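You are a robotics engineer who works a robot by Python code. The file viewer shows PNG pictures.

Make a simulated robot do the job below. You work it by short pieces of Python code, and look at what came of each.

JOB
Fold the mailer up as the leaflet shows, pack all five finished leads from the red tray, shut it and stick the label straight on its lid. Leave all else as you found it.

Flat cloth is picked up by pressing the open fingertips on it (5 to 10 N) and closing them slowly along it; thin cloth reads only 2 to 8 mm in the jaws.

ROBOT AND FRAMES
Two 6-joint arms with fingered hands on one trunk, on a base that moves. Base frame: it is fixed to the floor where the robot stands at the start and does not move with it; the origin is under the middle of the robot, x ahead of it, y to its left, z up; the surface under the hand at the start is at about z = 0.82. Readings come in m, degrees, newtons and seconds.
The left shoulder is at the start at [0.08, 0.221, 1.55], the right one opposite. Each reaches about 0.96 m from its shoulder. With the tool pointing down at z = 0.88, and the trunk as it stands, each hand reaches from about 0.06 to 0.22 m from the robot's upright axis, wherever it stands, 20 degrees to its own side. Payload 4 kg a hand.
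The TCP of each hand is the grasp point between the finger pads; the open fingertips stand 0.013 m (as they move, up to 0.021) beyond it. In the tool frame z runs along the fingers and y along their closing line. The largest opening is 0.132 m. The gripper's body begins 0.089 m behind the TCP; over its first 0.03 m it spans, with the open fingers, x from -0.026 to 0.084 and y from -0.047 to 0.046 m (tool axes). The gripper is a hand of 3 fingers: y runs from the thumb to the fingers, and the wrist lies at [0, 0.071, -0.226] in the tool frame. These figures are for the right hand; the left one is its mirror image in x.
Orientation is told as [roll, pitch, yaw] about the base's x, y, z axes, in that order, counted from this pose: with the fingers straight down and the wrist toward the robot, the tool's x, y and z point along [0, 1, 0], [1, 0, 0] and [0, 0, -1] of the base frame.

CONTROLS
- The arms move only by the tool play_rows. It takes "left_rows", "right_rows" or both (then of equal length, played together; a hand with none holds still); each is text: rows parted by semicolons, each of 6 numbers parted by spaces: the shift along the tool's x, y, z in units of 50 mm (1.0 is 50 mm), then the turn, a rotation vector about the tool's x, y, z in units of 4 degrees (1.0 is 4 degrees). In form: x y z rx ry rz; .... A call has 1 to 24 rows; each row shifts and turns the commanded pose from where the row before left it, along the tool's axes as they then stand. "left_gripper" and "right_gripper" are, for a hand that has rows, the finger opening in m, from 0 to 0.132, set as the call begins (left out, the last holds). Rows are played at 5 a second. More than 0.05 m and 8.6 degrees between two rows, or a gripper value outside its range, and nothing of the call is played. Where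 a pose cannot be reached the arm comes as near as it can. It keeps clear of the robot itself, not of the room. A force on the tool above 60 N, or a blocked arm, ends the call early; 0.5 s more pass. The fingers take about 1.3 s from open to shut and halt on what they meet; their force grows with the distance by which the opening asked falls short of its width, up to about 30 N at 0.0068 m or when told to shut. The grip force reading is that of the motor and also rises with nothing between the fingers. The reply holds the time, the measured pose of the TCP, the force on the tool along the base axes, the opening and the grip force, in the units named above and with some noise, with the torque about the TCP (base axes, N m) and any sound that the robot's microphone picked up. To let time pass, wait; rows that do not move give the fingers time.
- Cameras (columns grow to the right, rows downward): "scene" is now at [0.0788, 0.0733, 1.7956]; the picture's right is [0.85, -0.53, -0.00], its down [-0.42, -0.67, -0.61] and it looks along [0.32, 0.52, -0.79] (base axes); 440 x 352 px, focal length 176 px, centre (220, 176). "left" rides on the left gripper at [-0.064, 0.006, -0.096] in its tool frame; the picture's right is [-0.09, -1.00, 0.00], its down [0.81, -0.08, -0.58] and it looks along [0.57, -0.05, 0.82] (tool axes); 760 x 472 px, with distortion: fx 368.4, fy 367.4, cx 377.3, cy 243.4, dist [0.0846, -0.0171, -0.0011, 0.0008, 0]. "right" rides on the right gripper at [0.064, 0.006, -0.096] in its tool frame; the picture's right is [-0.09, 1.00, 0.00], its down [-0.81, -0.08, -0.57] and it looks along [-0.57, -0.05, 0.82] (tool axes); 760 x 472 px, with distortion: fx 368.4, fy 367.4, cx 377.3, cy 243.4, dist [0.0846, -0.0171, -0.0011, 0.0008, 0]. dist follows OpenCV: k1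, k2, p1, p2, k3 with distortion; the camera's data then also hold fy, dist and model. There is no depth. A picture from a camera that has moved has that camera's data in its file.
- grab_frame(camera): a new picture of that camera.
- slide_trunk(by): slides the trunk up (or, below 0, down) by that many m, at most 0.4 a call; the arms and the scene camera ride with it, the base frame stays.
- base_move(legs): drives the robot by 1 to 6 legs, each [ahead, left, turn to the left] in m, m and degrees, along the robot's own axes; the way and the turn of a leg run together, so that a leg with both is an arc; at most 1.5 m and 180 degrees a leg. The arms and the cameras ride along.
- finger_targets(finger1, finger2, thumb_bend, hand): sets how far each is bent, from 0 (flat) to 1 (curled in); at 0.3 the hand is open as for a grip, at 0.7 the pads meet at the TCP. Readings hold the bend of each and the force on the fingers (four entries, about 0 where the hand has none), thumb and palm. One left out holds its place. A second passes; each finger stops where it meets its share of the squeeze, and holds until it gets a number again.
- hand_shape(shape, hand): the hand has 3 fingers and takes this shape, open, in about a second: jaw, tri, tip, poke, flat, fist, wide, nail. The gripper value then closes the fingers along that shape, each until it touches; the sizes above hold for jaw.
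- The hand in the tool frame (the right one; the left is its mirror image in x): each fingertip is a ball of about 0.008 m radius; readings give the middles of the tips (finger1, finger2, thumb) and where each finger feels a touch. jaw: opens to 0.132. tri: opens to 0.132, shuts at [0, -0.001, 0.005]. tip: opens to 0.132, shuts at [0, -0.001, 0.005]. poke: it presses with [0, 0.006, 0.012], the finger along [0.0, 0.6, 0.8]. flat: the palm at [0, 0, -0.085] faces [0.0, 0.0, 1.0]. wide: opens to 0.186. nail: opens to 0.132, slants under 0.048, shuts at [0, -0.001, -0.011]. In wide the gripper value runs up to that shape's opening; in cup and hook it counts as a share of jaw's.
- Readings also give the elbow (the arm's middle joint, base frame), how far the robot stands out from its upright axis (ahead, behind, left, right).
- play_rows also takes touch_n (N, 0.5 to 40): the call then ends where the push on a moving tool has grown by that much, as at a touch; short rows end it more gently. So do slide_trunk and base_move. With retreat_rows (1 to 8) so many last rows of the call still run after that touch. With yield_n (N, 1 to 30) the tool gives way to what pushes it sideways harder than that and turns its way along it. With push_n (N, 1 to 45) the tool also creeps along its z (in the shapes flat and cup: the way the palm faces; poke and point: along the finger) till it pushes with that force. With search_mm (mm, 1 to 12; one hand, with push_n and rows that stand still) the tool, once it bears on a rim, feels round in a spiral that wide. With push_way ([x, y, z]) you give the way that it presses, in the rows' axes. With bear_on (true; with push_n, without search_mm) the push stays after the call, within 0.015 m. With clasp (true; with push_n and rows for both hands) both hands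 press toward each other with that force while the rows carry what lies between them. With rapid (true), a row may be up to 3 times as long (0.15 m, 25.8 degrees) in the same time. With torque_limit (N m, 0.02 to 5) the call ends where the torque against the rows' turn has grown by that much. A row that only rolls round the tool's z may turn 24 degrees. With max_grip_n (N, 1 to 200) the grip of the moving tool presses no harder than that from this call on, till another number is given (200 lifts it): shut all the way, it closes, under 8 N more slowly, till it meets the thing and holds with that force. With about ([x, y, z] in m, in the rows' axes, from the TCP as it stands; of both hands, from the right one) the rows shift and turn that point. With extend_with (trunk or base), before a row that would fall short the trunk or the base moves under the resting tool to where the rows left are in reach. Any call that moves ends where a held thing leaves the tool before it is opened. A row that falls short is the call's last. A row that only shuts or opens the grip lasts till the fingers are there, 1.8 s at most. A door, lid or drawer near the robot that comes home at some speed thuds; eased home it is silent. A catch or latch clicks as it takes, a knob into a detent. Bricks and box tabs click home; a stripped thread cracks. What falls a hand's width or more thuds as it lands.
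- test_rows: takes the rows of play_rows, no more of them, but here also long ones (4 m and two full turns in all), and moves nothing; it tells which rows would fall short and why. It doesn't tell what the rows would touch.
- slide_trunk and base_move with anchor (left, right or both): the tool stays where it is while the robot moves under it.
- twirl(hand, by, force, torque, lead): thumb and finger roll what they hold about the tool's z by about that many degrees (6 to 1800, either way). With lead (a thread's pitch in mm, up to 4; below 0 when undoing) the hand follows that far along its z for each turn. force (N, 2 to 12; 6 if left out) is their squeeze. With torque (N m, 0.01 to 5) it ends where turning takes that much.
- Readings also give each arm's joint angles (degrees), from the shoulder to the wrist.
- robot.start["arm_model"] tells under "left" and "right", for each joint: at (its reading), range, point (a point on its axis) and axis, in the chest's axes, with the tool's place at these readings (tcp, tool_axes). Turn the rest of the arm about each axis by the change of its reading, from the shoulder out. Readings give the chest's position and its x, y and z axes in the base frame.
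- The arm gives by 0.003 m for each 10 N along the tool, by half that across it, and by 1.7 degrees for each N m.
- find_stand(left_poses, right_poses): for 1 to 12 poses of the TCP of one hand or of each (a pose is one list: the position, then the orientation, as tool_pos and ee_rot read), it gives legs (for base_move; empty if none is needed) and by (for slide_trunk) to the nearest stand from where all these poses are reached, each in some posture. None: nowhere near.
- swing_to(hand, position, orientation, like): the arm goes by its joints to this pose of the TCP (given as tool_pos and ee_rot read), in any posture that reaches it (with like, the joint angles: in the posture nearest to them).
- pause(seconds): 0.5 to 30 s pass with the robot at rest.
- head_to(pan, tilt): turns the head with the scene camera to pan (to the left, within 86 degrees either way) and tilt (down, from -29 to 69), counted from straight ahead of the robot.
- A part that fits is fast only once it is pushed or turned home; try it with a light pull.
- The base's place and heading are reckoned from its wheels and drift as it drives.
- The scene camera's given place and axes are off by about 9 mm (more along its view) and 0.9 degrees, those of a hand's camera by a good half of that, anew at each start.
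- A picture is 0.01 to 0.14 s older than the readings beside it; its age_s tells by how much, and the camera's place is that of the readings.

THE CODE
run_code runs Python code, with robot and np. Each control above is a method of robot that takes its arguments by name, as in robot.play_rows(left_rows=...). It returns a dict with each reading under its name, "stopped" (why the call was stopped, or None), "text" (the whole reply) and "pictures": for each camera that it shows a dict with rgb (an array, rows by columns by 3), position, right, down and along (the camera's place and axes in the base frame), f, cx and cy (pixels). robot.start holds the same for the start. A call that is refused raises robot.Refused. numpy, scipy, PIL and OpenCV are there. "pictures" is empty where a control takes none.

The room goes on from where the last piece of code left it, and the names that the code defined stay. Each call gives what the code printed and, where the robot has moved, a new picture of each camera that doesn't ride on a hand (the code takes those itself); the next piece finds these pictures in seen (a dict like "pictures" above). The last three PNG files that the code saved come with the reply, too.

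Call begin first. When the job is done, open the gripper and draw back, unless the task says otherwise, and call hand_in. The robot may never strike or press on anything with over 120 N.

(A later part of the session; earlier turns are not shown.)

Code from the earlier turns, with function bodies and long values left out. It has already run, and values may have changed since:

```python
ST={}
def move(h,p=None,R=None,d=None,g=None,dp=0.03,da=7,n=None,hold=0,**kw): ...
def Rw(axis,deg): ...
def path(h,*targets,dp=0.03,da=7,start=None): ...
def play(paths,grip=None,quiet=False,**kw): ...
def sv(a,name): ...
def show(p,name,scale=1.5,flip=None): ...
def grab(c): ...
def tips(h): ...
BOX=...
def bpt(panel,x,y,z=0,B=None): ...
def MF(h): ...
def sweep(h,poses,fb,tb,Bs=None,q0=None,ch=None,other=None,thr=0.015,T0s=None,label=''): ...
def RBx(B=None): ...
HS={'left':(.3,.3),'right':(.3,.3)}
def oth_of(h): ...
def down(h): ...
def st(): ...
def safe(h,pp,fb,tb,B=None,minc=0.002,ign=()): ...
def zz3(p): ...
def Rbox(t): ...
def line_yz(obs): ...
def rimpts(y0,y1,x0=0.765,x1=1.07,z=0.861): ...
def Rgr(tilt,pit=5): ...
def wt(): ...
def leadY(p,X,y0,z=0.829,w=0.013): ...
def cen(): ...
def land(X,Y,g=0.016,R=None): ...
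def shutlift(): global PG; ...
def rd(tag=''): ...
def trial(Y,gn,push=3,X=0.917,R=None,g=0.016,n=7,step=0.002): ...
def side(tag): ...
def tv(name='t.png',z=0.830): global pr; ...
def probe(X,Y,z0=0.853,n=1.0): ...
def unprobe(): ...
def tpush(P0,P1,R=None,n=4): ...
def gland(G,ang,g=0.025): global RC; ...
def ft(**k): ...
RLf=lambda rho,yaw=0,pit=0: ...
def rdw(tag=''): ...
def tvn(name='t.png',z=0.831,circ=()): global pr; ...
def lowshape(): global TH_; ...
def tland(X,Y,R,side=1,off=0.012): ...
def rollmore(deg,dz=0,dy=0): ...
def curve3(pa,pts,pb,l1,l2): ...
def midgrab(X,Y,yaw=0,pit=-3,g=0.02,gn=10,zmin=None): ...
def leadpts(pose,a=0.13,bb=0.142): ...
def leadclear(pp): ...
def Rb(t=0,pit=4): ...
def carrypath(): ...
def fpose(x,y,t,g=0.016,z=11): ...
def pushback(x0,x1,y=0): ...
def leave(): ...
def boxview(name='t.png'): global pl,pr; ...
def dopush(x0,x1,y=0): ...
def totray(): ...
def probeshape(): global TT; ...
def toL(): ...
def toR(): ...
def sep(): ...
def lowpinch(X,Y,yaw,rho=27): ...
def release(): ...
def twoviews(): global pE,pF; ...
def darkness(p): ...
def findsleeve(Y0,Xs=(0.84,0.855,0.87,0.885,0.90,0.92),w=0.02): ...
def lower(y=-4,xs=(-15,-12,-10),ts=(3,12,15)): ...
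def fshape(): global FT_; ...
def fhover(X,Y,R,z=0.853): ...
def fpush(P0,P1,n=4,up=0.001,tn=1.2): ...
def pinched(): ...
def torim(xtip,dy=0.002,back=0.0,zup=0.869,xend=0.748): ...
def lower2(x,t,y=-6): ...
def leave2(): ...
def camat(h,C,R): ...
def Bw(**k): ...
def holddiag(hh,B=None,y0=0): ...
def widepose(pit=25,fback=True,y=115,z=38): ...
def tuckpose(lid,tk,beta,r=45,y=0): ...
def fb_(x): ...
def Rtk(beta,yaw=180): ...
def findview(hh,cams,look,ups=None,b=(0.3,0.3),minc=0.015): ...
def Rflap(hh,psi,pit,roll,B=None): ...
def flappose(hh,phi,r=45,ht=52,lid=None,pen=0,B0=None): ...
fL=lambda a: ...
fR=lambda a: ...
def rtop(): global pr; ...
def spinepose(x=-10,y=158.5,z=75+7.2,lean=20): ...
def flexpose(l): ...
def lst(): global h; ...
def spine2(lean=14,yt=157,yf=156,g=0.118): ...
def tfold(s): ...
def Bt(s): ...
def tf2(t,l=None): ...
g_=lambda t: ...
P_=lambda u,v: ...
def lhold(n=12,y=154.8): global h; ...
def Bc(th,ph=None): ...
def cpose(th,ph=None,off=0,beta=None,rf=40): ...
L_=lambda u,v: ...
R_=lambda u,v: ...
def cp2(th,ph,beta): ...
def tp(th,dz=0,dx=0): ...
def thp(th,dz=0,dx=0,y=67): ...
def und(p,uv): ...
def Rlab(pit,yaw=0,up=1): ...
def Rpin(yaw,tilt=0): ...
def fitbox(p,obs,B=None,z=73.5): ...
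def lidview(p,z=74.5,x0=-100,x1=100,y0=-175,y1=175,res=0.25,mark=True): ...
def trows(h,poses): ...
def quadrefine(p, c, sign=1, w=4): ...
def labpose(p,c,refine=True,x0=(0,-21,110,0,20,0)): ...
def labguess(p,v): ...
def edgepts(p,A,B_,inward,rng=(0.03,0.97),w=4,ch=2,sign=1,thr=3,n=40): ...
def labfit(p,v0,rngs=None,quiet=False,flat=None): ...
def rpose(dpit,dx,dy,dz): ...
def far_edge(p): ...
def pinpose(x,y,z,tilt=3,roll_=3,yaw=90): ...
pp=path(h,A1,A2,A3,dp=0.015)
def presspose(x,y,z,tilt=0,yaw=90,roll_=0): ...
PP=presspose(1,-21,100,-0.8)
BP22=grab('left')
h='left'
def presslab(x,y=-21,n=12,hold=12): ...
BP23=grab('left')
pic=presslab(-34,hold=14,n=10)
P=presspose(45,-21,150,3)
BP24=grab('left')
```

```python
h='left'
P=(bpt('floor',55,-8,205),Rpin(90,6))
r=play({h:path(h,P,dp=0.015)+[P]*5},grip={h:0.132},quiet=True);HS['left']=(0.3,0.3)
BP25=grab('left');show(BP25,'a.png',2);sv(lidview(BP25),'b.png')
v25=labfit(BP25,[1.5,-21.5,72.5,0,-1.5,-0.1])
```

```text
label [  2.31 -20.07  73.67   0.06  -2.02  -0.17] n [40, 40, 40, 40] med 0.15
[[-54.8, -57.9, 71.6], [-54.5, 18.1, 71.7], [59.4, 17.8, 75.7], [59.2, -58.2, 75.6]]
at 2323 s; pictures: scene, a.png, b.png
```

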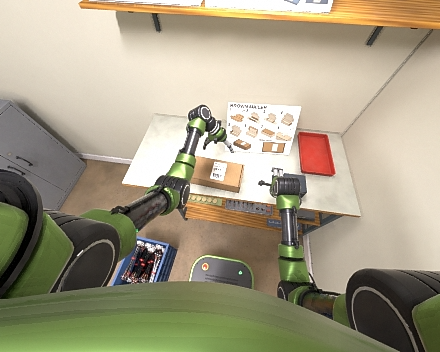

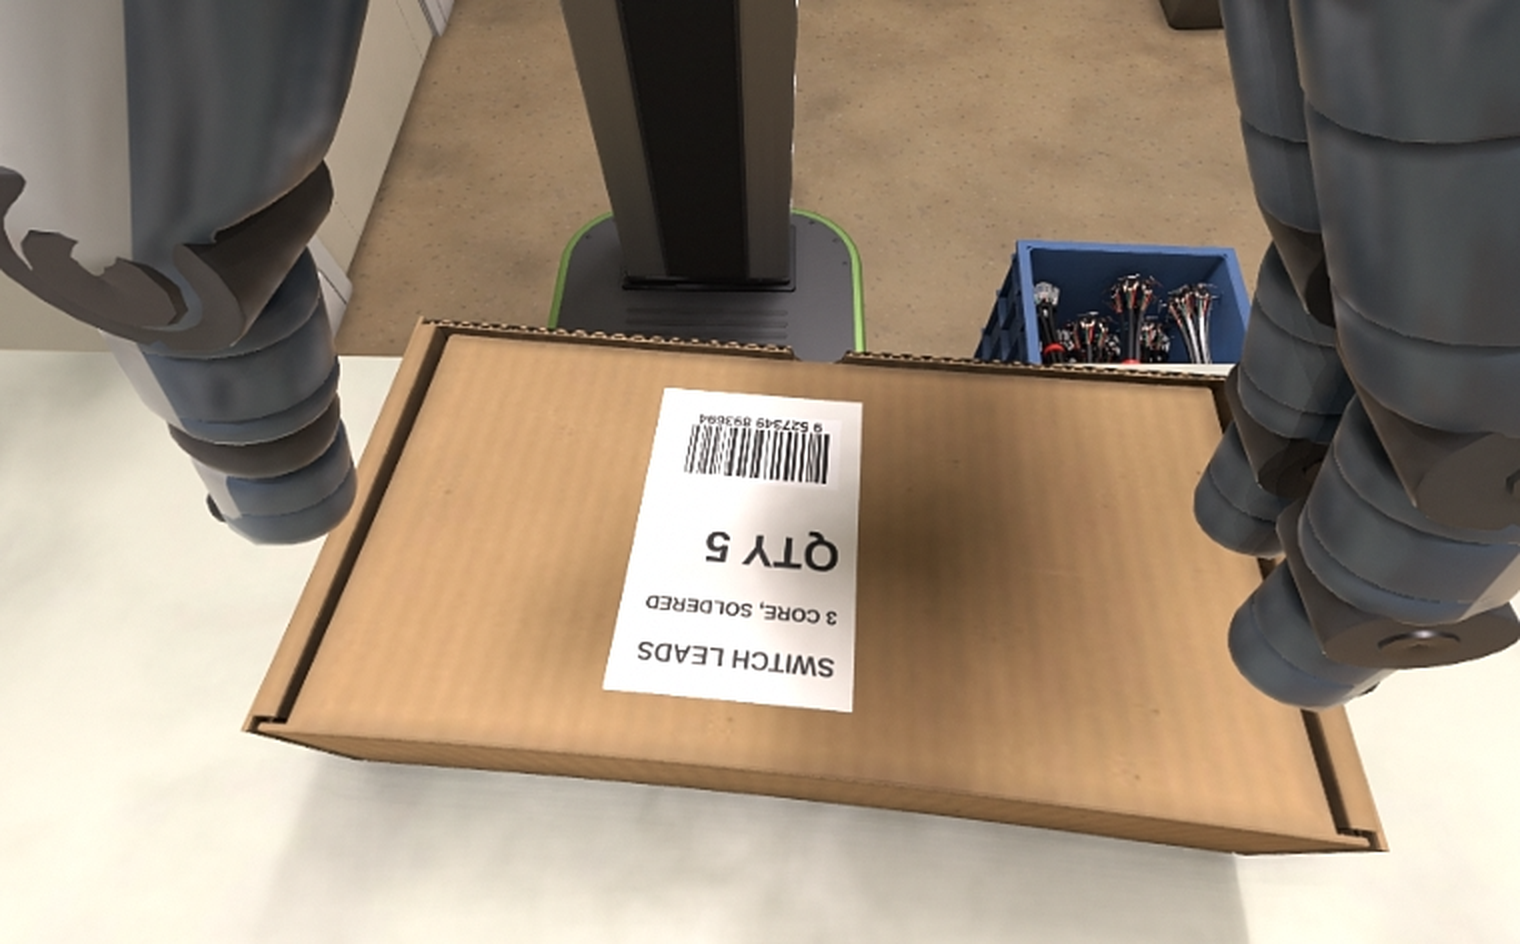

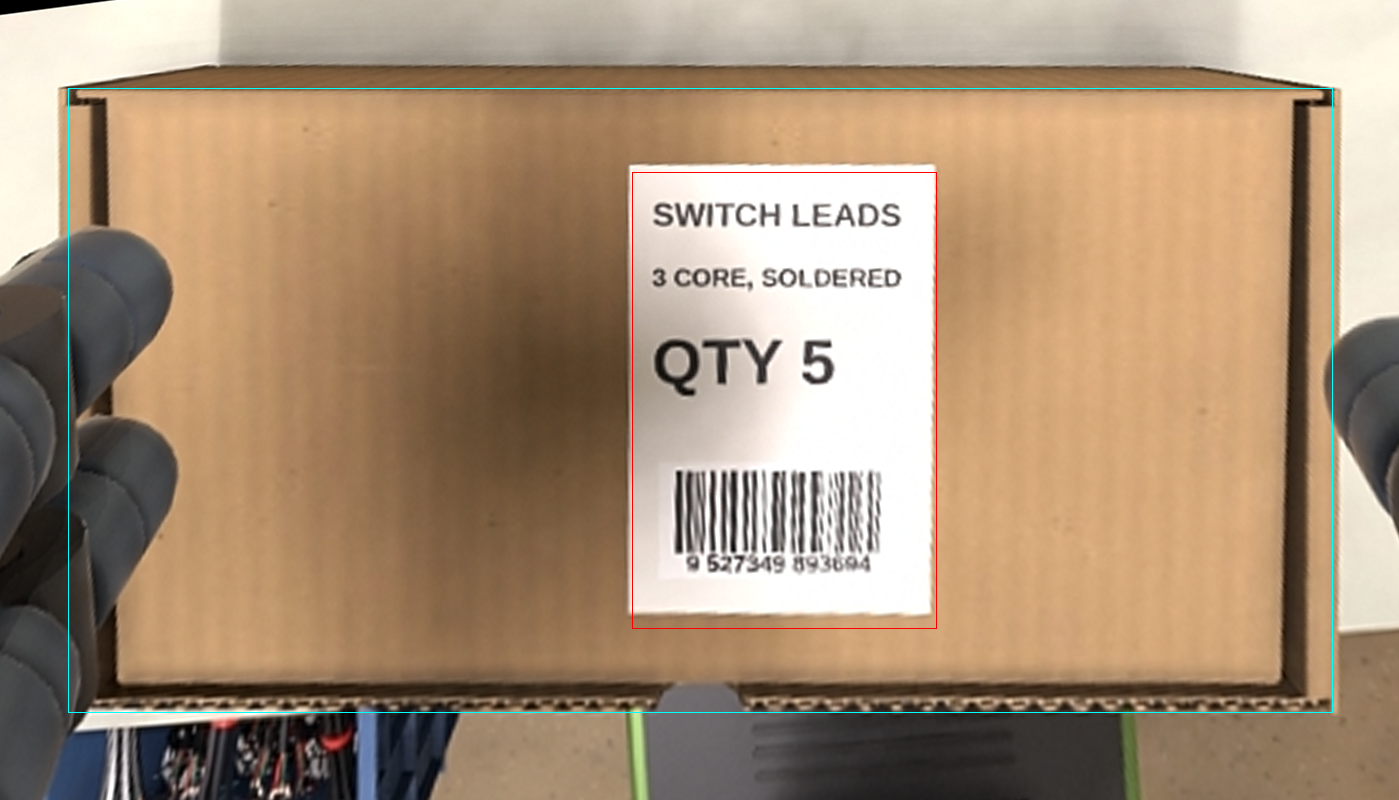

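```python
h='left';print(tips(h))
Rt=Rpin(90,30);TF=np.array(tips(h));k=int(np.argmin([(Rt@t)[2] for t in TF]));print(k,[(Rt@t*1000).round(0) for t in TF])
def fpose_(x,y,z): return bpt('floor',x,y,z)-Rt@TF[k],Rt
D0=fpose_(0,-15,150);D1=fpose_(0,-15,90);D2=fpose_(0,-15,80)
sweep(h,path(h,D0,D1,D2,dp=0.015),0.3,0.3,BOX,other=oth_of(h),thr=0.025);trows(h,[D0,D1,D2])
```

```text
[[-0.0117  0.0727  0.0047]
 [ 0.0116  0.0747  0.0051]
 [-0.0004 -0.0746  0.0045]]
1 [array([18., 71.,  2.]), array([ -1.,  75., -10.]), array([ -3., -75.,  -4.])]
 left q [-5, 30, 71, 40, -91, 92] -> [-14, 12, 76, 41, -59, 76] margin 24 minq2 11 bad [] | f_tip/lid -1@11, t_tip/sR 7@11, t_tip/pR 7@11, t_tip/iR 11@11, t_tip/dR 14@11, t_tip/lid 14@11, f_mid/lid 16@11, t_tip/eBR 20@11, t_mid/sR 22@11, t_mid/pR 22@11, t_mid/iR 23@11
every row is in reach
left fingertips at the last pose, as now bent (base frame): [[0.552, 0.523, 0.917], [0.532, 0.52, 0.905], [0.571, 0.376, 0.912]]
at 2323 s; pictures: scene
```

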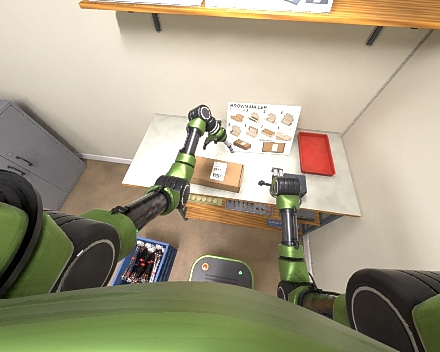

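```python
h='left'
r=play({h:path(h,D0,D1,dp=0.012)+[D1]*2},quiet=True)
r=move(h,d=[0,0,-0.014],dp=0.001,touch_n=1.5,quiet=True);lst()
r=move(h,hold=5,push_n=2,push_way=down(h),quiet=True);lst()
T1=grab('left');show(T1,'a.png',2)
for i in range(2):
    r=move(h,d=RBx(BOX)@[-0.002,0,0],dp=0.001,hold=2,push_n=2,push_way=down(h),quiet=True);lst();print(MF('left'))
T2=grab('left');show(T2,'b.png',2)
r=move(h,d=[0,0,0.02],dp=0.004,quiet=True)
```

```text
tcp [  8.  -89.8  87.9] f [ 20.3 -17.1  89.7] [  0.3 -15.1  77.7] t [  10.7 -164.4   84.2] F [-0.4 -0.2  0. ] ff [0.1, 0.3, 0.0, 0.0, 0.0, 0.0] gap 0.1314 M [0.01, 0.03, -0.01] []
[] [0.3, 0.3, 0.3]
tcp [  9.  -90.3  87.8] f [ 21.4 -17.6  90. ] [  0.9 -15.9  78.4] t [  11.6 -164.9   83.7] F [0.7 0.7 1.8] ff [0.0, 1.9, 0.1, 0.1, 0.0, 0.1] gap 0.131 M [0.17, 0.04, -0.05] []
[None, array([  0.5, -10.3,  70.9]), None] [0.3, 0.29, 0.3]
tcp [  6.1 -90.   87.2] f [ 18.4 -17.2  89.5] [ -2.1 -16.2  77.3] t [   8.9 -164.5   83. ] F [0.9 0.1 1.4] ff [0.0, 2.5, 0.0, 0.0, 0.0, 0.0] gap 0.131 M [0.19, 0.04, -0.1] []
[None, array([-2.4, -9.7, 70.6]), None] [0.3, 0.3, 0.3]
[1.13 0.09 2.78]
tcp [  4.1 -90.2  88.6] f [ 16.4 -17.5  90.9] [ -3.6 -15.9  77.2] t [   6.9 -164.7   84.4] F [ 1.1 -0.3  3.4] ff [0.1, 2.5, 0.1, 0.0, 0.0, 0.1] gap 0.1317 M [0.17, 0.06, -0.11] []
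[None, array([ -3.9, -10. ,  71.2]), None] [0.3, 0.3, 0.3]
[ 0.76 -0.18  2.49]
at 2335 s; pictures: scene, a.png, b.png
```

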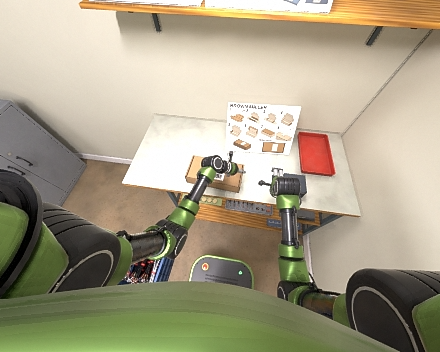

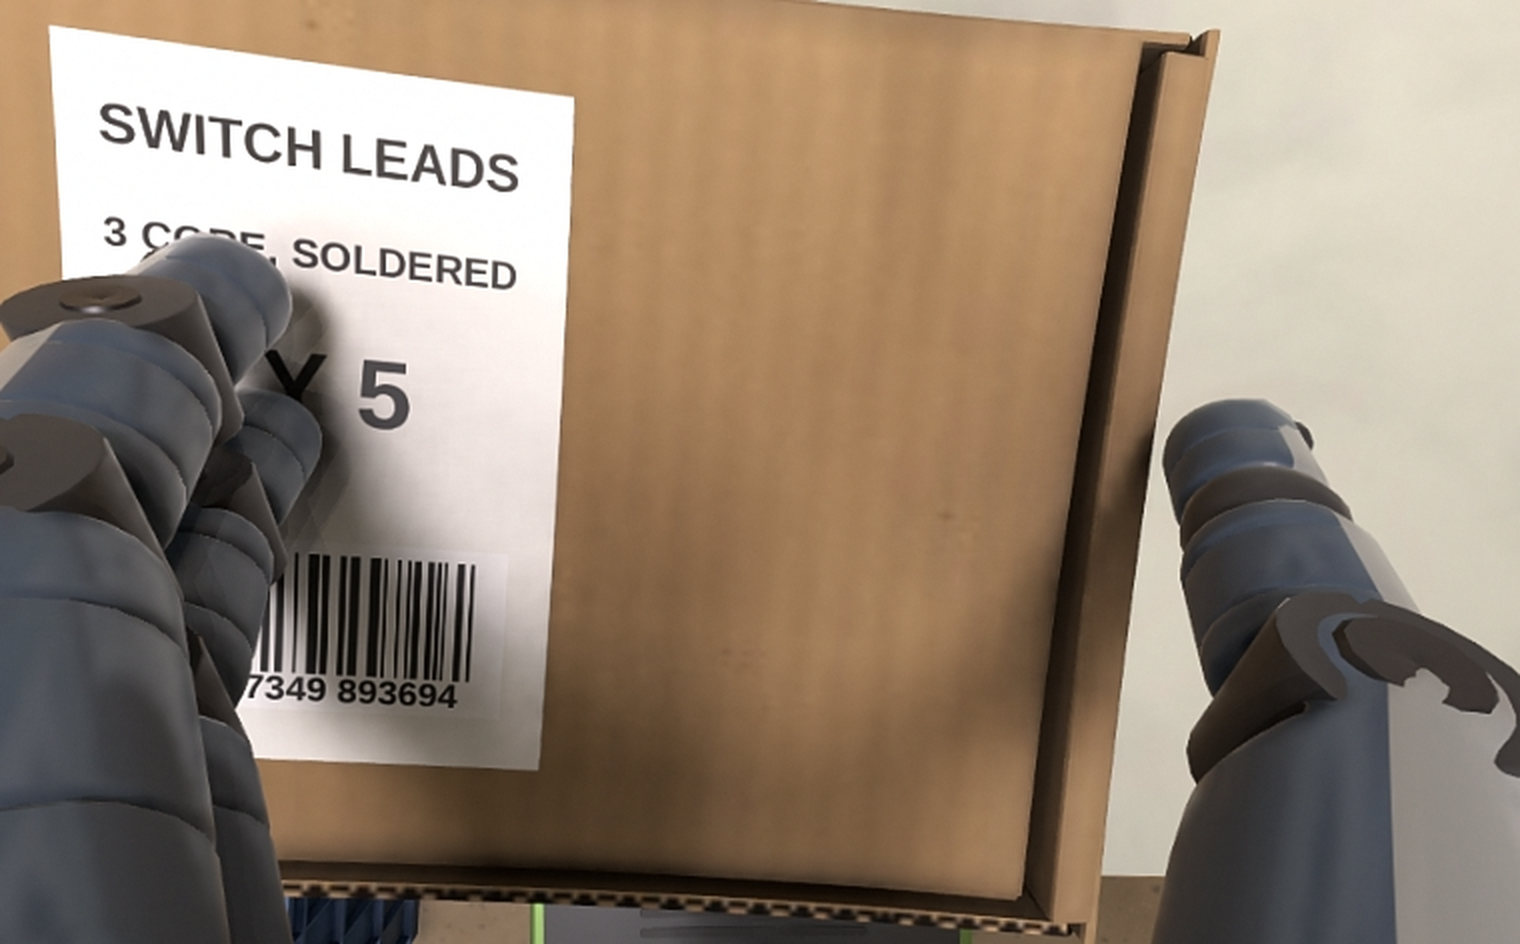

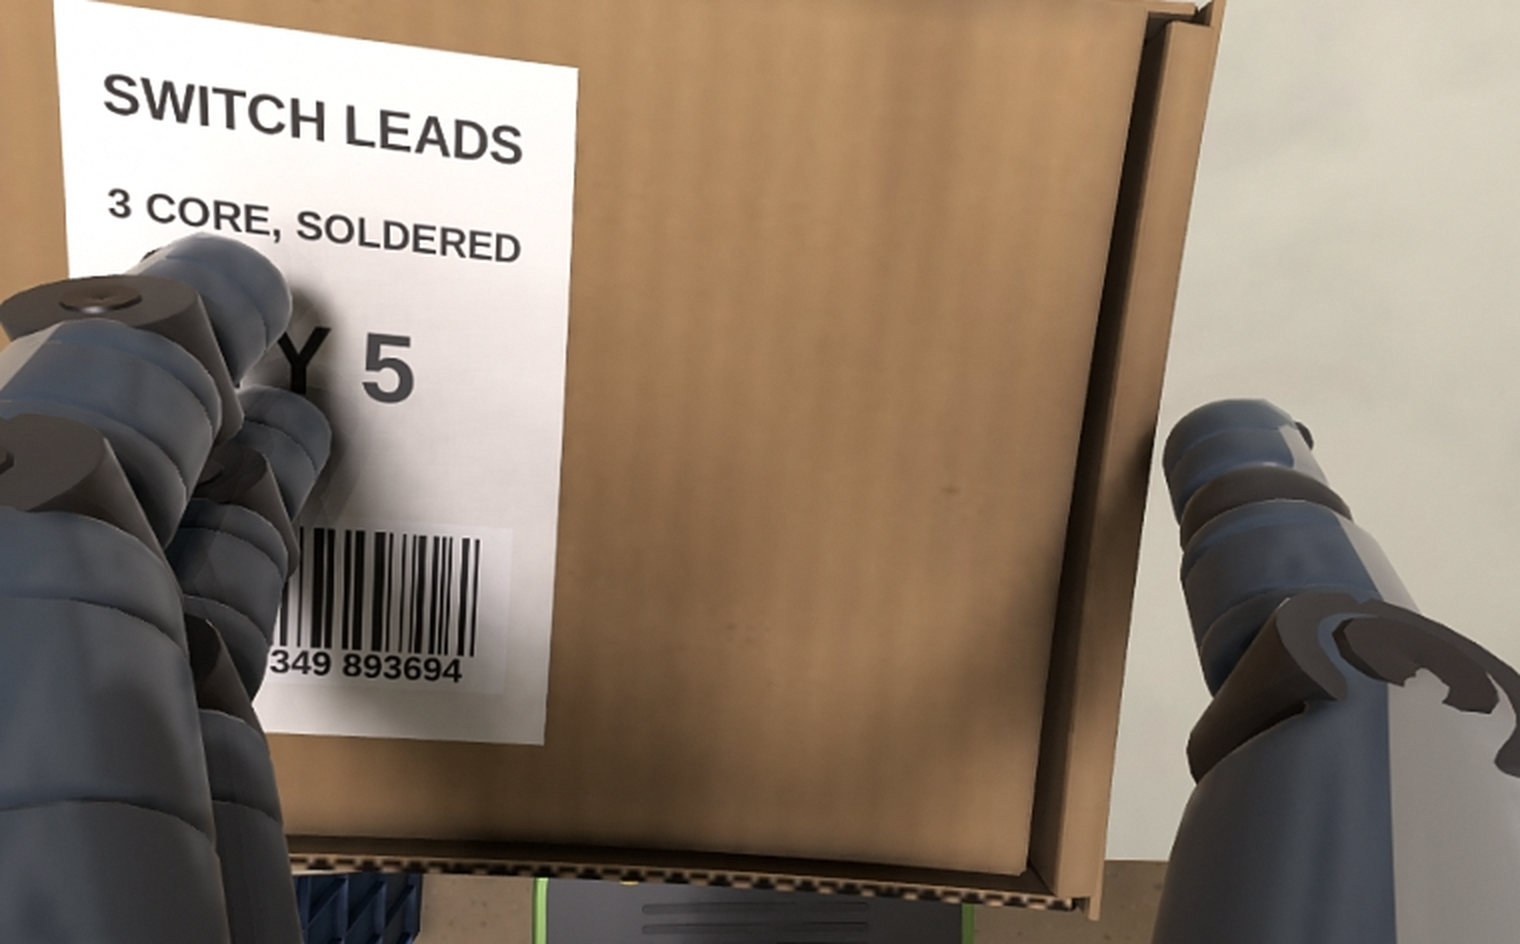

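```python
h='left'
Rt=RBx(BOX)@Rw([1,0,0],26)@RBx(BOX).T@Rpin(90,22);TF=np.array(tips(h));print([(Rt@t*1000).round(0) for t in TF]);k=1
D0=fpose_(0,-45,175);D1=fpose_(0,-45,90);D2=fpose_(0,-45,80)
U0=(ST[h][0]+[0,0,0.06],ST[h][1])
sweep(h,path(h,U0,D0,D1,D2,dp=0.015),0.3,0.3,BOX,other=oth_of(h),thr=0.03);trows(h,[U0,D0,D1,D2])
```

```text
[array([18., 64., 32.]), array([-4., 71., 24.]), array([ -3., -65., -36.])]
 left q [-14, 10, 83, 39, -63, 81] -> [-27, 24, 56, 9, -59, 98] margin 39 minq2 10 bad [] | f_tip/lid -1@14, t_tip/table 12@14, t_tip/sR 16@12, t_tip/pR 16@10, f_mid/lid 17@14, t_prox/pR 17@14, t_prox/sR 17@14, t_mid/sR 18@12, t_mid/pR 18@12, t_tip/eBR 18@11, t_mid/eBR 21@14, t_mid/eFR 21@14, t_tip/iR 22@10, t_tip/eFR 22@14, t_tip/floor 23@14, t_prox/iR 23@14, t_prox/eFR 23@14, t_mid/iR 24@12, t_tip/lid 25@10, t_tip/dR 25@10, t_prox/dR 26@14, t_prox/lid 26@14, t_prox/eBR 27@14, t_mid/dR 28@12, t_mid/lid 28@12
every row is in reach
left fingertips at the last pose, as now bent (base frame): [[0.561, 0.49, 0.911], [0.538, 0.49, 0.903], [0.575, 0.359, 0.843]]
at 2335 s; pictures: scene
```

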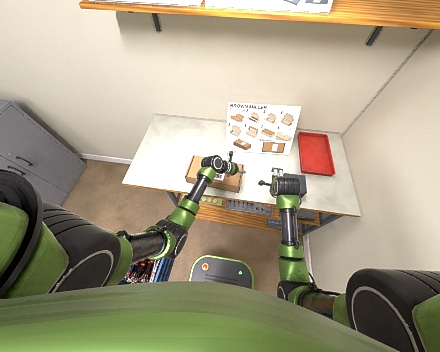

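```python
h='left'
r=play({h:path(h,U0,D0,dp=0.015,da=5)},quiet=True)
r=play({h:path(h,D1,dp=0.008)+[D1]*2},touch_n=3,quiet=True);st()
r=move(h,d=[0,0,-0.014],dp=0.001,touch_n=1.5,quiet=True);lst()
r=move(h,hold=5,push_n=1.5,push_way=down(h),quiet=True);lst()
T1=grab('left');show(T1,'a.png',2)
for i in range(2):
    r=move(h,d=RBx(BOX)@[-0.002,0,0],dp=0.001,hold=2,push_n=1.5,push_way=down(h),quiet=True);lst();print(MF('left'))
T2=grab('left');show(T2,'b.png',2)
r=move(h,d=[0,0,0.012],dp=0.004,quiet=True)
```

```text
tcp [  10.4 -116.4   66. ] f [ 23.1 -51.1  97.9] [  0.9 -46.   90.5] t [  12.4 -181.7   29.7] F [0.5 0.3 0. ] ff [0.0, 0.0, 0.1, 0.1, 0.1, 0.1] gap 0.1311 M [-0.03, 0.0, 0.0] []
tcp [  10.7 -116.6   53.3] f [ 23.5 -51.3  85.2] [  1.3 -46.2  77.8] t [  12.5 -181.9   17. ] F [-1.2  0.3  1.3] ff [0.0, 0.7, 0.0, 0.1, 0.0, 0.0] gap 0.1311 M [0.08, 0.02, 0.0] []
[None, array([  2. , -45.1,  70.4]), None] [0.3, 0.3, 0.3]
tcp [   9.9 -116.8   53.4] f [ 22.7 -51.6  85.4] [  1.3 -45.2  77.9] t [  11.8 -182.1   17. ] F [ 0.4 -0.9  2.4] ff [0.0, 1.9, 0.0, 0.0, 0.1, 0.0] gap 0.1312 M [0.14, 0.05, 0.01] []
[None, array([  1.8, -46. ,  73. ]), None] [0.3, 0.29, 0.3]
tcp [   8.8 -116.5   53.1] f [ 21.6 -51.4  85.3] [ -0.5 -46.3  77.9] t [  10.6 -181.6   16.4] F [ 1.9 -0.2  1.6] ff [0.0, 2.5, 0.0, 0.0, 0.0, 0.0] gap 0.1312 M [0.14, 0.03, -0.1] []
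[None, array([  0.8, -45.6,  71.8]), None] [0.3, 0.3, 0.3]
[ 0.71 -0.05  2.14]
tcp [   8.5 -115.8   52.6] f [ 21.4 -50.7  84.7] [ -0.6 -45.5  77.3] t [  10.2 -181.    16.1] F [1.  0.6 2.1] ff [0.1, 1.8, 0.1, 0.0, 0.0, 0.0] gap 0.1314 M [0.13, 0.04, -0.05] []
[None, array([  0.5, -45.5,  70.7]), None] [0.3, 0.3, 0.3]
[1.17 0.18 2.14]
at 2349 s; pictures: scene, a.png, b.png
```

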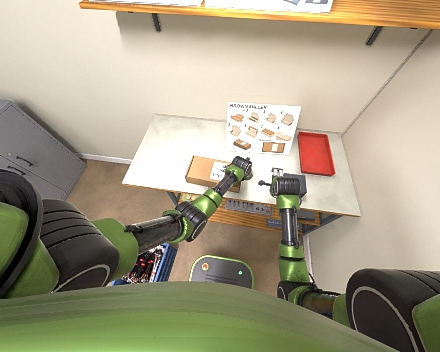

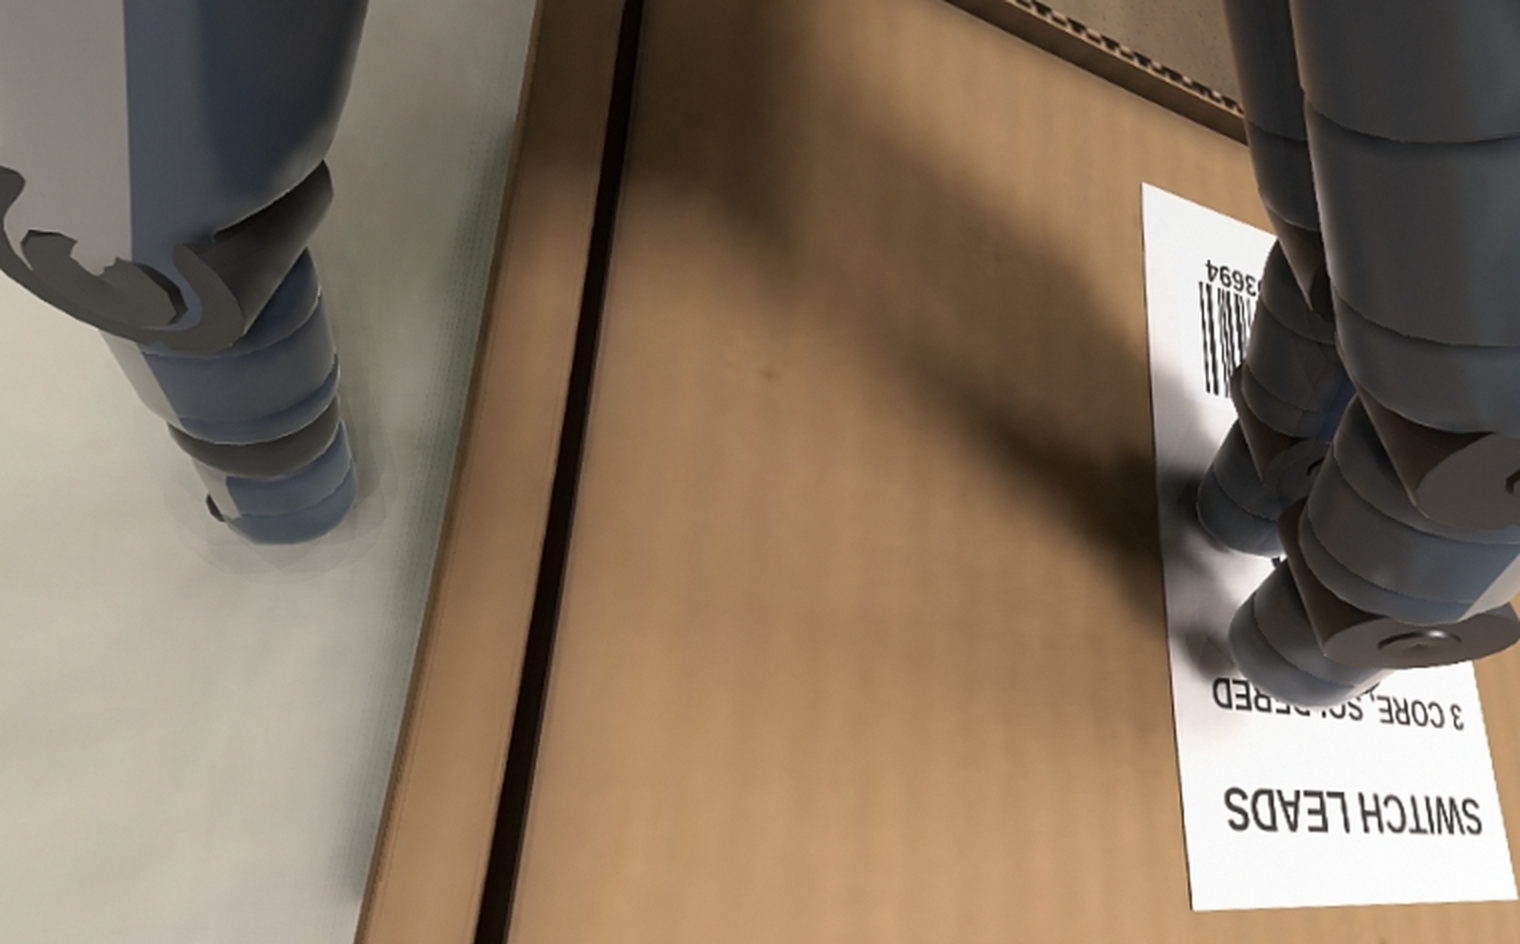

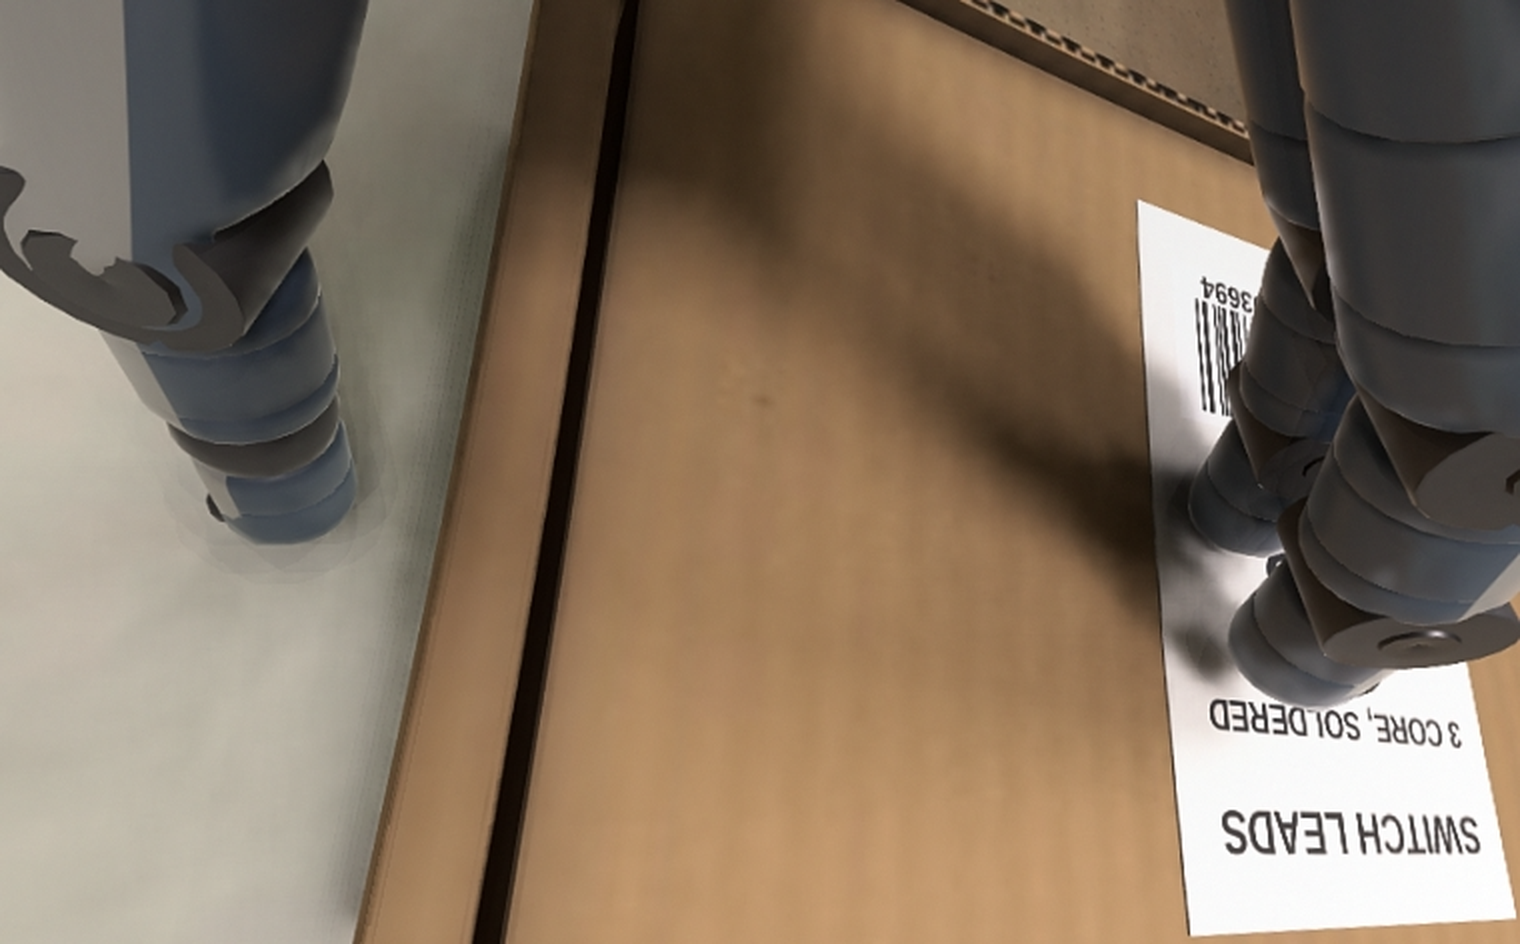

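```python
h='left'
U0=(ST[h][0]+[0,0,0.095],ST[h][1]);U1=presspose(0,-21,165,-3)
pp=path(h,U0,U1,dp=0.015,da=5);safe(h,pp,0.3,0.3,BOX,minc=0.005)
r=play({h:pp},quiet=True)
r=move(h,*presspose(0,-21,125,-3),g=0.036,hold=3,dp=0.012,quiet=True);HS['left']=(0.6,0.6)
def presslab(x,y=-21,n=12,hold=12):
    P=presspose(x,y,95+x*0.035,-3)
    r=play({h:path(h,P,dp=0.008)+[P]*1},quiet=True)
    r=move(h,d=[0,0,-0.014],dp=0.001,touch_n=2,quiet=True)
    r=move(h,hold=hold,push_n=n,push_way=down(h),quiet=True);lst();print('mean',MF('left'))
    r=move(h,d=[0,0,0.014],dp=0.003,quiet=True)
presslab(-36,n=11);presslab(38,n=11)
r=move(h,g=0.004,hold=5,quiet=True);HS['left']=(0.7,0.7)
presslab(30,n=11);presslab(2,n=15,hold=18);presslab(-28,n=11)
BP26=grab('left');show(BP26,'a.png',1.5)
```

```text
!! stopped in row 12 (left hand): the force on the tool changed by as much as was asked; the commanded pose now lies on the row's line, as far along as the tool got
tcp [-33.5 -21.1  85.6] f [-21.6   5.1  80.6] [-45.3   4.   81.1] t [-33.7 -48.1  81.8] F [-3.1  1.   9.8] ff [10.0, 0.1, 0.0, 0.1, 0.0, 0.0] gap 0.0366 M [0.29, -0.06, 0.09] []
[array([-18.7,   3.8,  70.2]), None, None] [0.59, 0.6, 0.59]
mean [-2.21  1.27 10.11]
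!! stopped in row 10 (left hand): the force on the tool changed by as much as was asked; the commanded pose now lies on the row's line, as far along as the tool got
tcp [ 40.2 -22.5  86.2] f [52.4  3.3 81.7] [28.4  2.5 81.7] t [ 40.2 -49.5  82.4] F [-3.  -0.5  9.9] ff [10.5, 0.0, 0.0, 0.0, 0.0, 0.0] gap 0.036 M [0.26, -0.01, 0.1] []
[array([55.3,  2.1, 71.2]), None, None] [0.59, 0.6, 0.59]
mean [-2.8   0.55 10.61]
!! stopped in row 12 (left hand): the force on the tool changed by as much as was asked; the commanded pose now lies on the row's line, as far along as the tool got
tcp [ 32.4 -21.1  86.5] f [ 44.4 -12.3  80.6] [ 20.3 -11.4  82.1] t [ 32.1 -32.3  82.9] F [-3.2  0.8  9.6] ff [6.6, 0.0, 0.0, 0.0, 3.5, 0.0] gap 0.0027 M [0.04, -0.09, 0.03] []
[array([ 47.5, -12.6,  71.9]), None, array([ 36.4, -32.6,  71.1])] [0.69, 0.69, 0.69]
mean [-2.38  0.72 10.23]
!! stopped in row 12 (left hand): the force on the tool changed by as much as was asked; the commanded pose now lies on the row's line, as far along as the tool got
tcp [  3.9 -20.9  86.3] f [ 15.4 -12.   80.3] [ -8.2 -11.2  81.9] t [  3.5 -32.1  82.7] F [-0.9  2.4 14.6] ff [12.7, 0.0, 0.0, 0.0, 1.8, 0.1] gap 0.0044 M [0.12, -0.16, 0.02] []
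[array([ 19.5, -12.4,  71.4]), None, array([  7.8, -32.6,  70.8])] [0.69, 0.69, 0.69]
mean [-1.57  1.91 14.04]
!! stopped in row 12 (left hand): the force on the tool changed by as much as was asked; the commanded pose now lies on the row's line, as far along as the tool got
tcp [-27.  -22.5  85. ] f [-15.  -13.2  79.2] [-39.  -12.8  80.5] t [-27.4 -33.9  81.3] F [-3.2 -0.1 11.5] ff [8.7, 0.0, 0.1, 0.1, 3.0, 0.0] gap 0.0035 M [0.03, -0.08, 0.04] []
[array([-12.2, -14.2,  70.1]), None, array([-22.9, -34.6,  70. ])] [0.69, 0.69, 0.69]
mean [-3.17  0.95 10.19]
at 2402 s; pictures: scene, a.png
```

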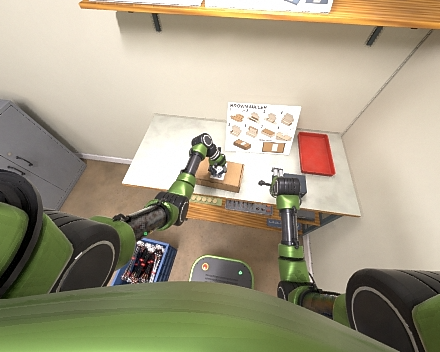

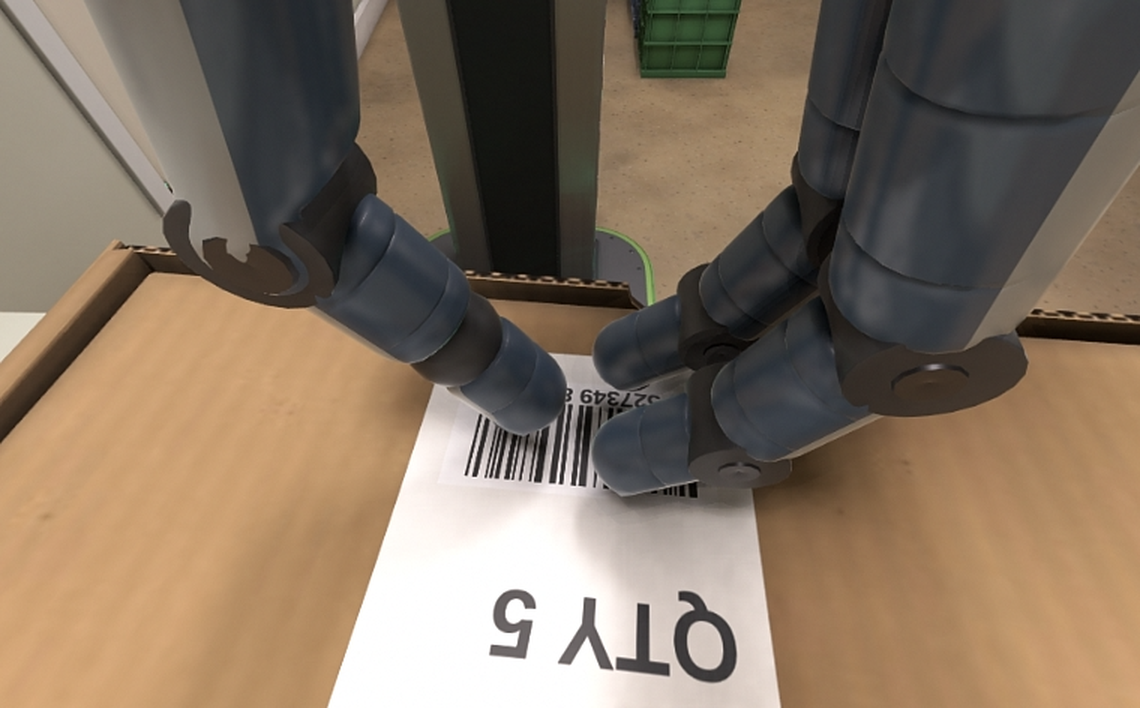

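```python
h='left'
P=presspose(-36,-21,95,3)
r=play({h:path(h,P,dp=0.008)+[P]*3},grip={h:0.024},quiet=True)
r=move(h,d=[0,0,-0.016],dp=0.001,touch_n=2,quiet=True)
r=move(h,hold=12,push_n=10,push_way=down(h),quiet=True);lst();print('mean',MF('left'))
r=move(h,d=[0,0,0.016],dp=0.003,quiet=True)
r=move(h,d=[0,0,0.04],dp=0.01,quiet=True)
P=(bpt('floor',55,-8,215),Rpin(90,6))
r=play({h:path(h,P,dp=0.015)+[P]*5},grip={h:0.132},quiet=True);HS['left']=(0.3,0.3)
BP27=grab('left');show(BP27,'a.png',2);sv(lidview(BP27),'b.png')
v27=labfit(BP27,v25)
```

```text
!! stopped in row 14 (left hand): the force on the tool changed by as much as was asked; the commanded pose now lies on the row's line, as far along as the tool got
tcp [-36.  -22.5  83.5] f [-24.1  -2.1  79.6] [-47.1  -3.3  77.1] t [-35.8 -43.6  79.5] F [-1.7  0.3  7.8] ff [0.1, 5.1, 0.0, 0.1, 3.7, 0.0] gap 0.0243 M [-0.02, 0.09, -0.05] []
[None, array([-49.8,  -3.5,  69.1]), array([-39.5, -45. ,  68.2])] [0.63, 0.63, 0.63]
mean [-2.23  0.61  9.44]
label [  4.62 -20.86  72.52   0.17  -1.93  -0.12] n [40, 40, 40, 40] med 0.13
[[-52.4, -58.7, 70.5], [-52.3, 17.3, 70.7], [61.7, 17.0, 74.5], [61.5, -59.0, 74.3]]
at 2415 s; pictures: scene, a.png, b.png
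```

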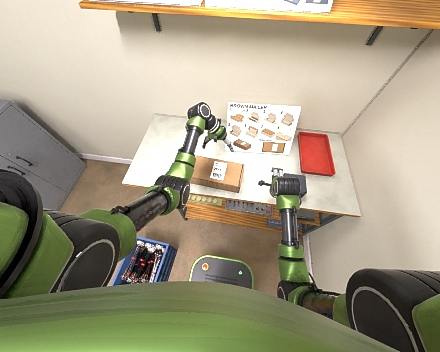

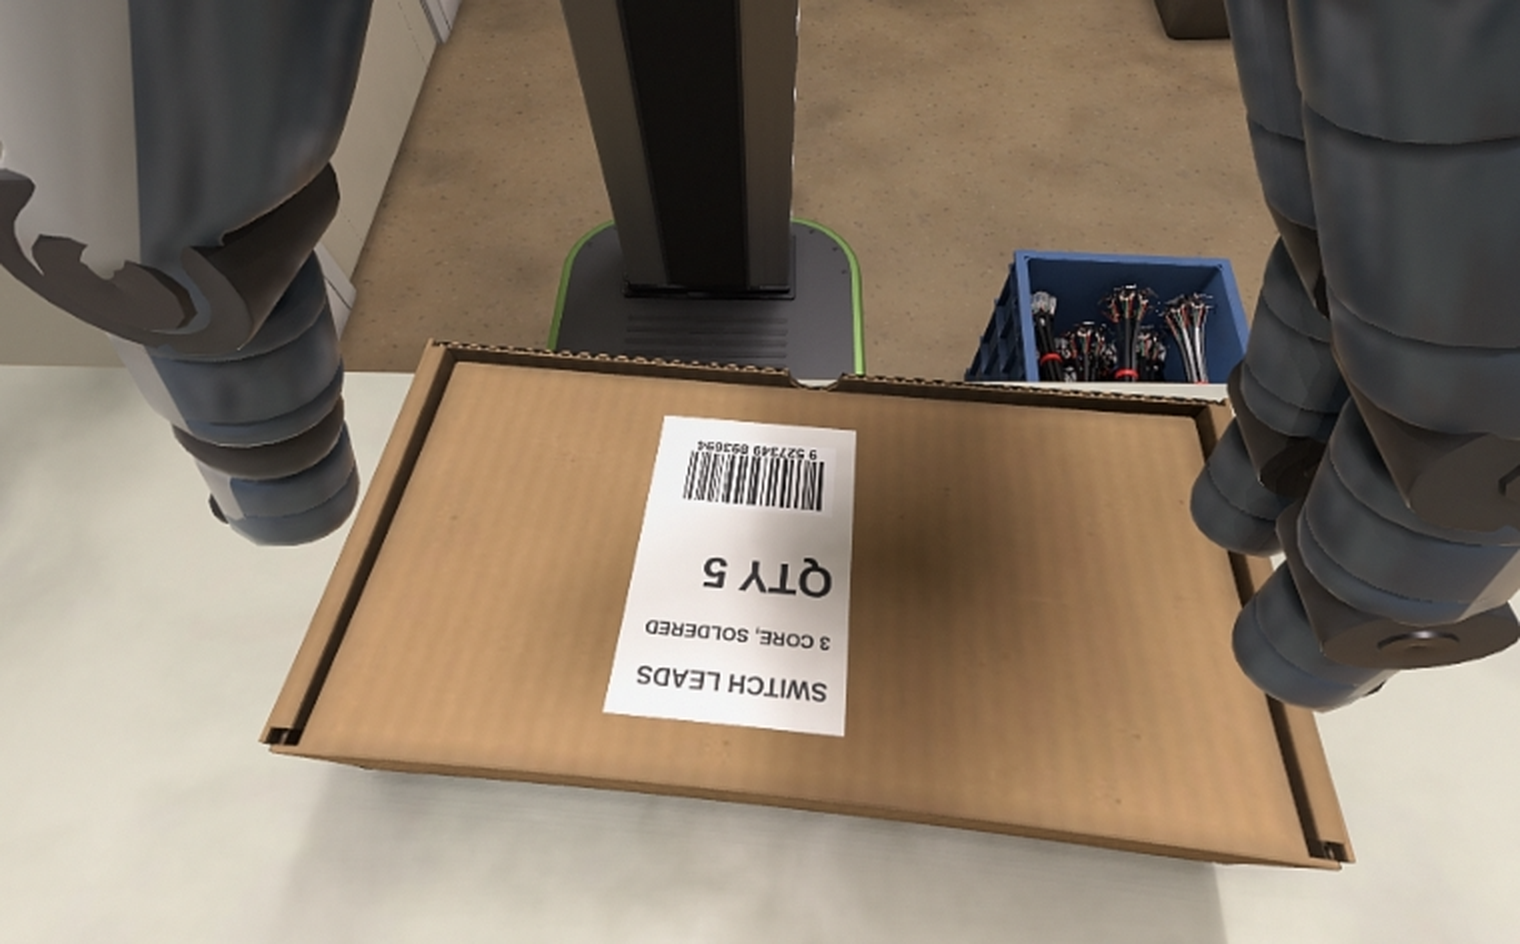

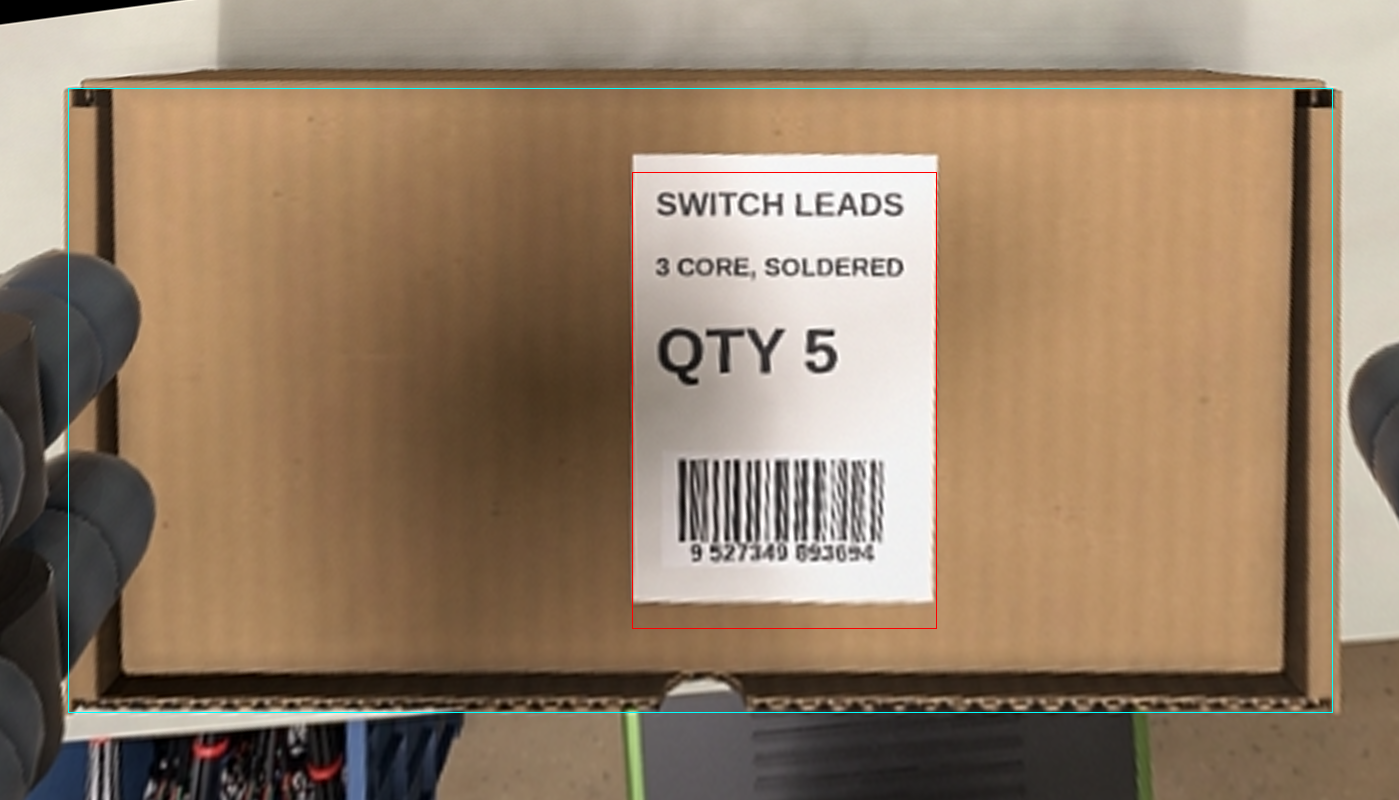

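```python
h='left'
P=presspose(20,-21,120,2);P2=presspose(20,-21,95,2)
r=play({h:path(h,P,dp=0.015)+[P]*2},grip={h:0.024},quiet=True);HS['left']=(0.63,0.63)
r=play({h:path(h,P2,dp=0.008)+[P2]},quiet=True)
r=move(h,d=[0,0,-0.016],dp=0.001,touch_n=2,quiet=True)
r=move(h,d=RBx(BOX)@[-0.004,0,0],n=6,push_n=9,push_way=down(h),quiet=True);lst()
r=move(h,d=RBx(BOX)@[-0.016,0,0],dp=0.0015,push_n=9,push_way=down(h),quiet=True);lst()
S1=grab('left');show(S1,'c.png',1.5)
r=move(h,d=RBx(BOX)@[-0.008,0,0.008],dp=0.002,quiet=True);st()
r=move(h,d=[0,0,0.04],dp=0.01,quiet=True)
P=(bpt('floor',55,-8,215),Rpin(90,6))
r=play({h:path(h,P,dp=0.015)+[P]*5},grip={h:0.132},quiet=True);HS['left']=(0.3,0.3)
BP28=grab('left');show(BP28,'a.png',2);sv(lidview(BP28),'b.png')
v28=labfit(BP28,v25)
```

```text
!! stopped in row 11 (left hand): the force on the tool changed by as much as was asked; the commanded pose now lies on the row's line, as far along as the tool got
tcp [ 19.8 -23.2  84.9] f [32.  -3.5 81. ] [ 7.9 -3.6 79.9] t [ 19.9 -44.3  81.1] F [ 2.2 -1.1  7.1] ff [1.2, 1.1, 0.0, 0.1, 4.3, 0.0] gap 0.0248 M [-0.04, -0.01, 0.01] []
[array([27.8, -4. , 71.2]), array([ 4.4, -3.6, 70.8]), array([ 16.2, -46.1,  70.7])] [0.63, 0.63, 0.62]
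tcp [  5.7 -22.3  84.5] f [18.1 -2.8 80.6] [-6.4 -2.7 79.7] t [  5.6 -43.5  80.8] F [ 3.2 -0.6  8.5] ff [0.0, 2.9, 0.0, 0.0, 6.1, 0.1] gap 0.0239 M [-0.05, 0.01, 0.03] []
[None, array([-6.7, -4. , 69.7]), array([  4. , -45.1,  70.7])] [0.63, 0.63, 0.63]
tcp [ -7.4 -21.   88.2] f [ 5.  -1.4 84.3] [-19.2  -0.8  82.9] t [ -7.5 -42.2  84.4] F [ 0.5  0.2 -0.1] ff [0.0, 0.0, 0.1, 0.1, 0.0, 0.0] gap 0.0248 M [0.0, -0.01, 0.01] []
label [  1.37 -21.23  72.19   0.09  -1.86  -0.22] n [40, 40, 40, 40] med 0.15
[[-55.7, -59.0, 70.3], [-55.5, 17.0, 70.4], [58.5, 16.6, 74.1], [58.2, -59.4, 74.0]]
at 2431 s; pictures: scene, c.png, a.png, b.png
```

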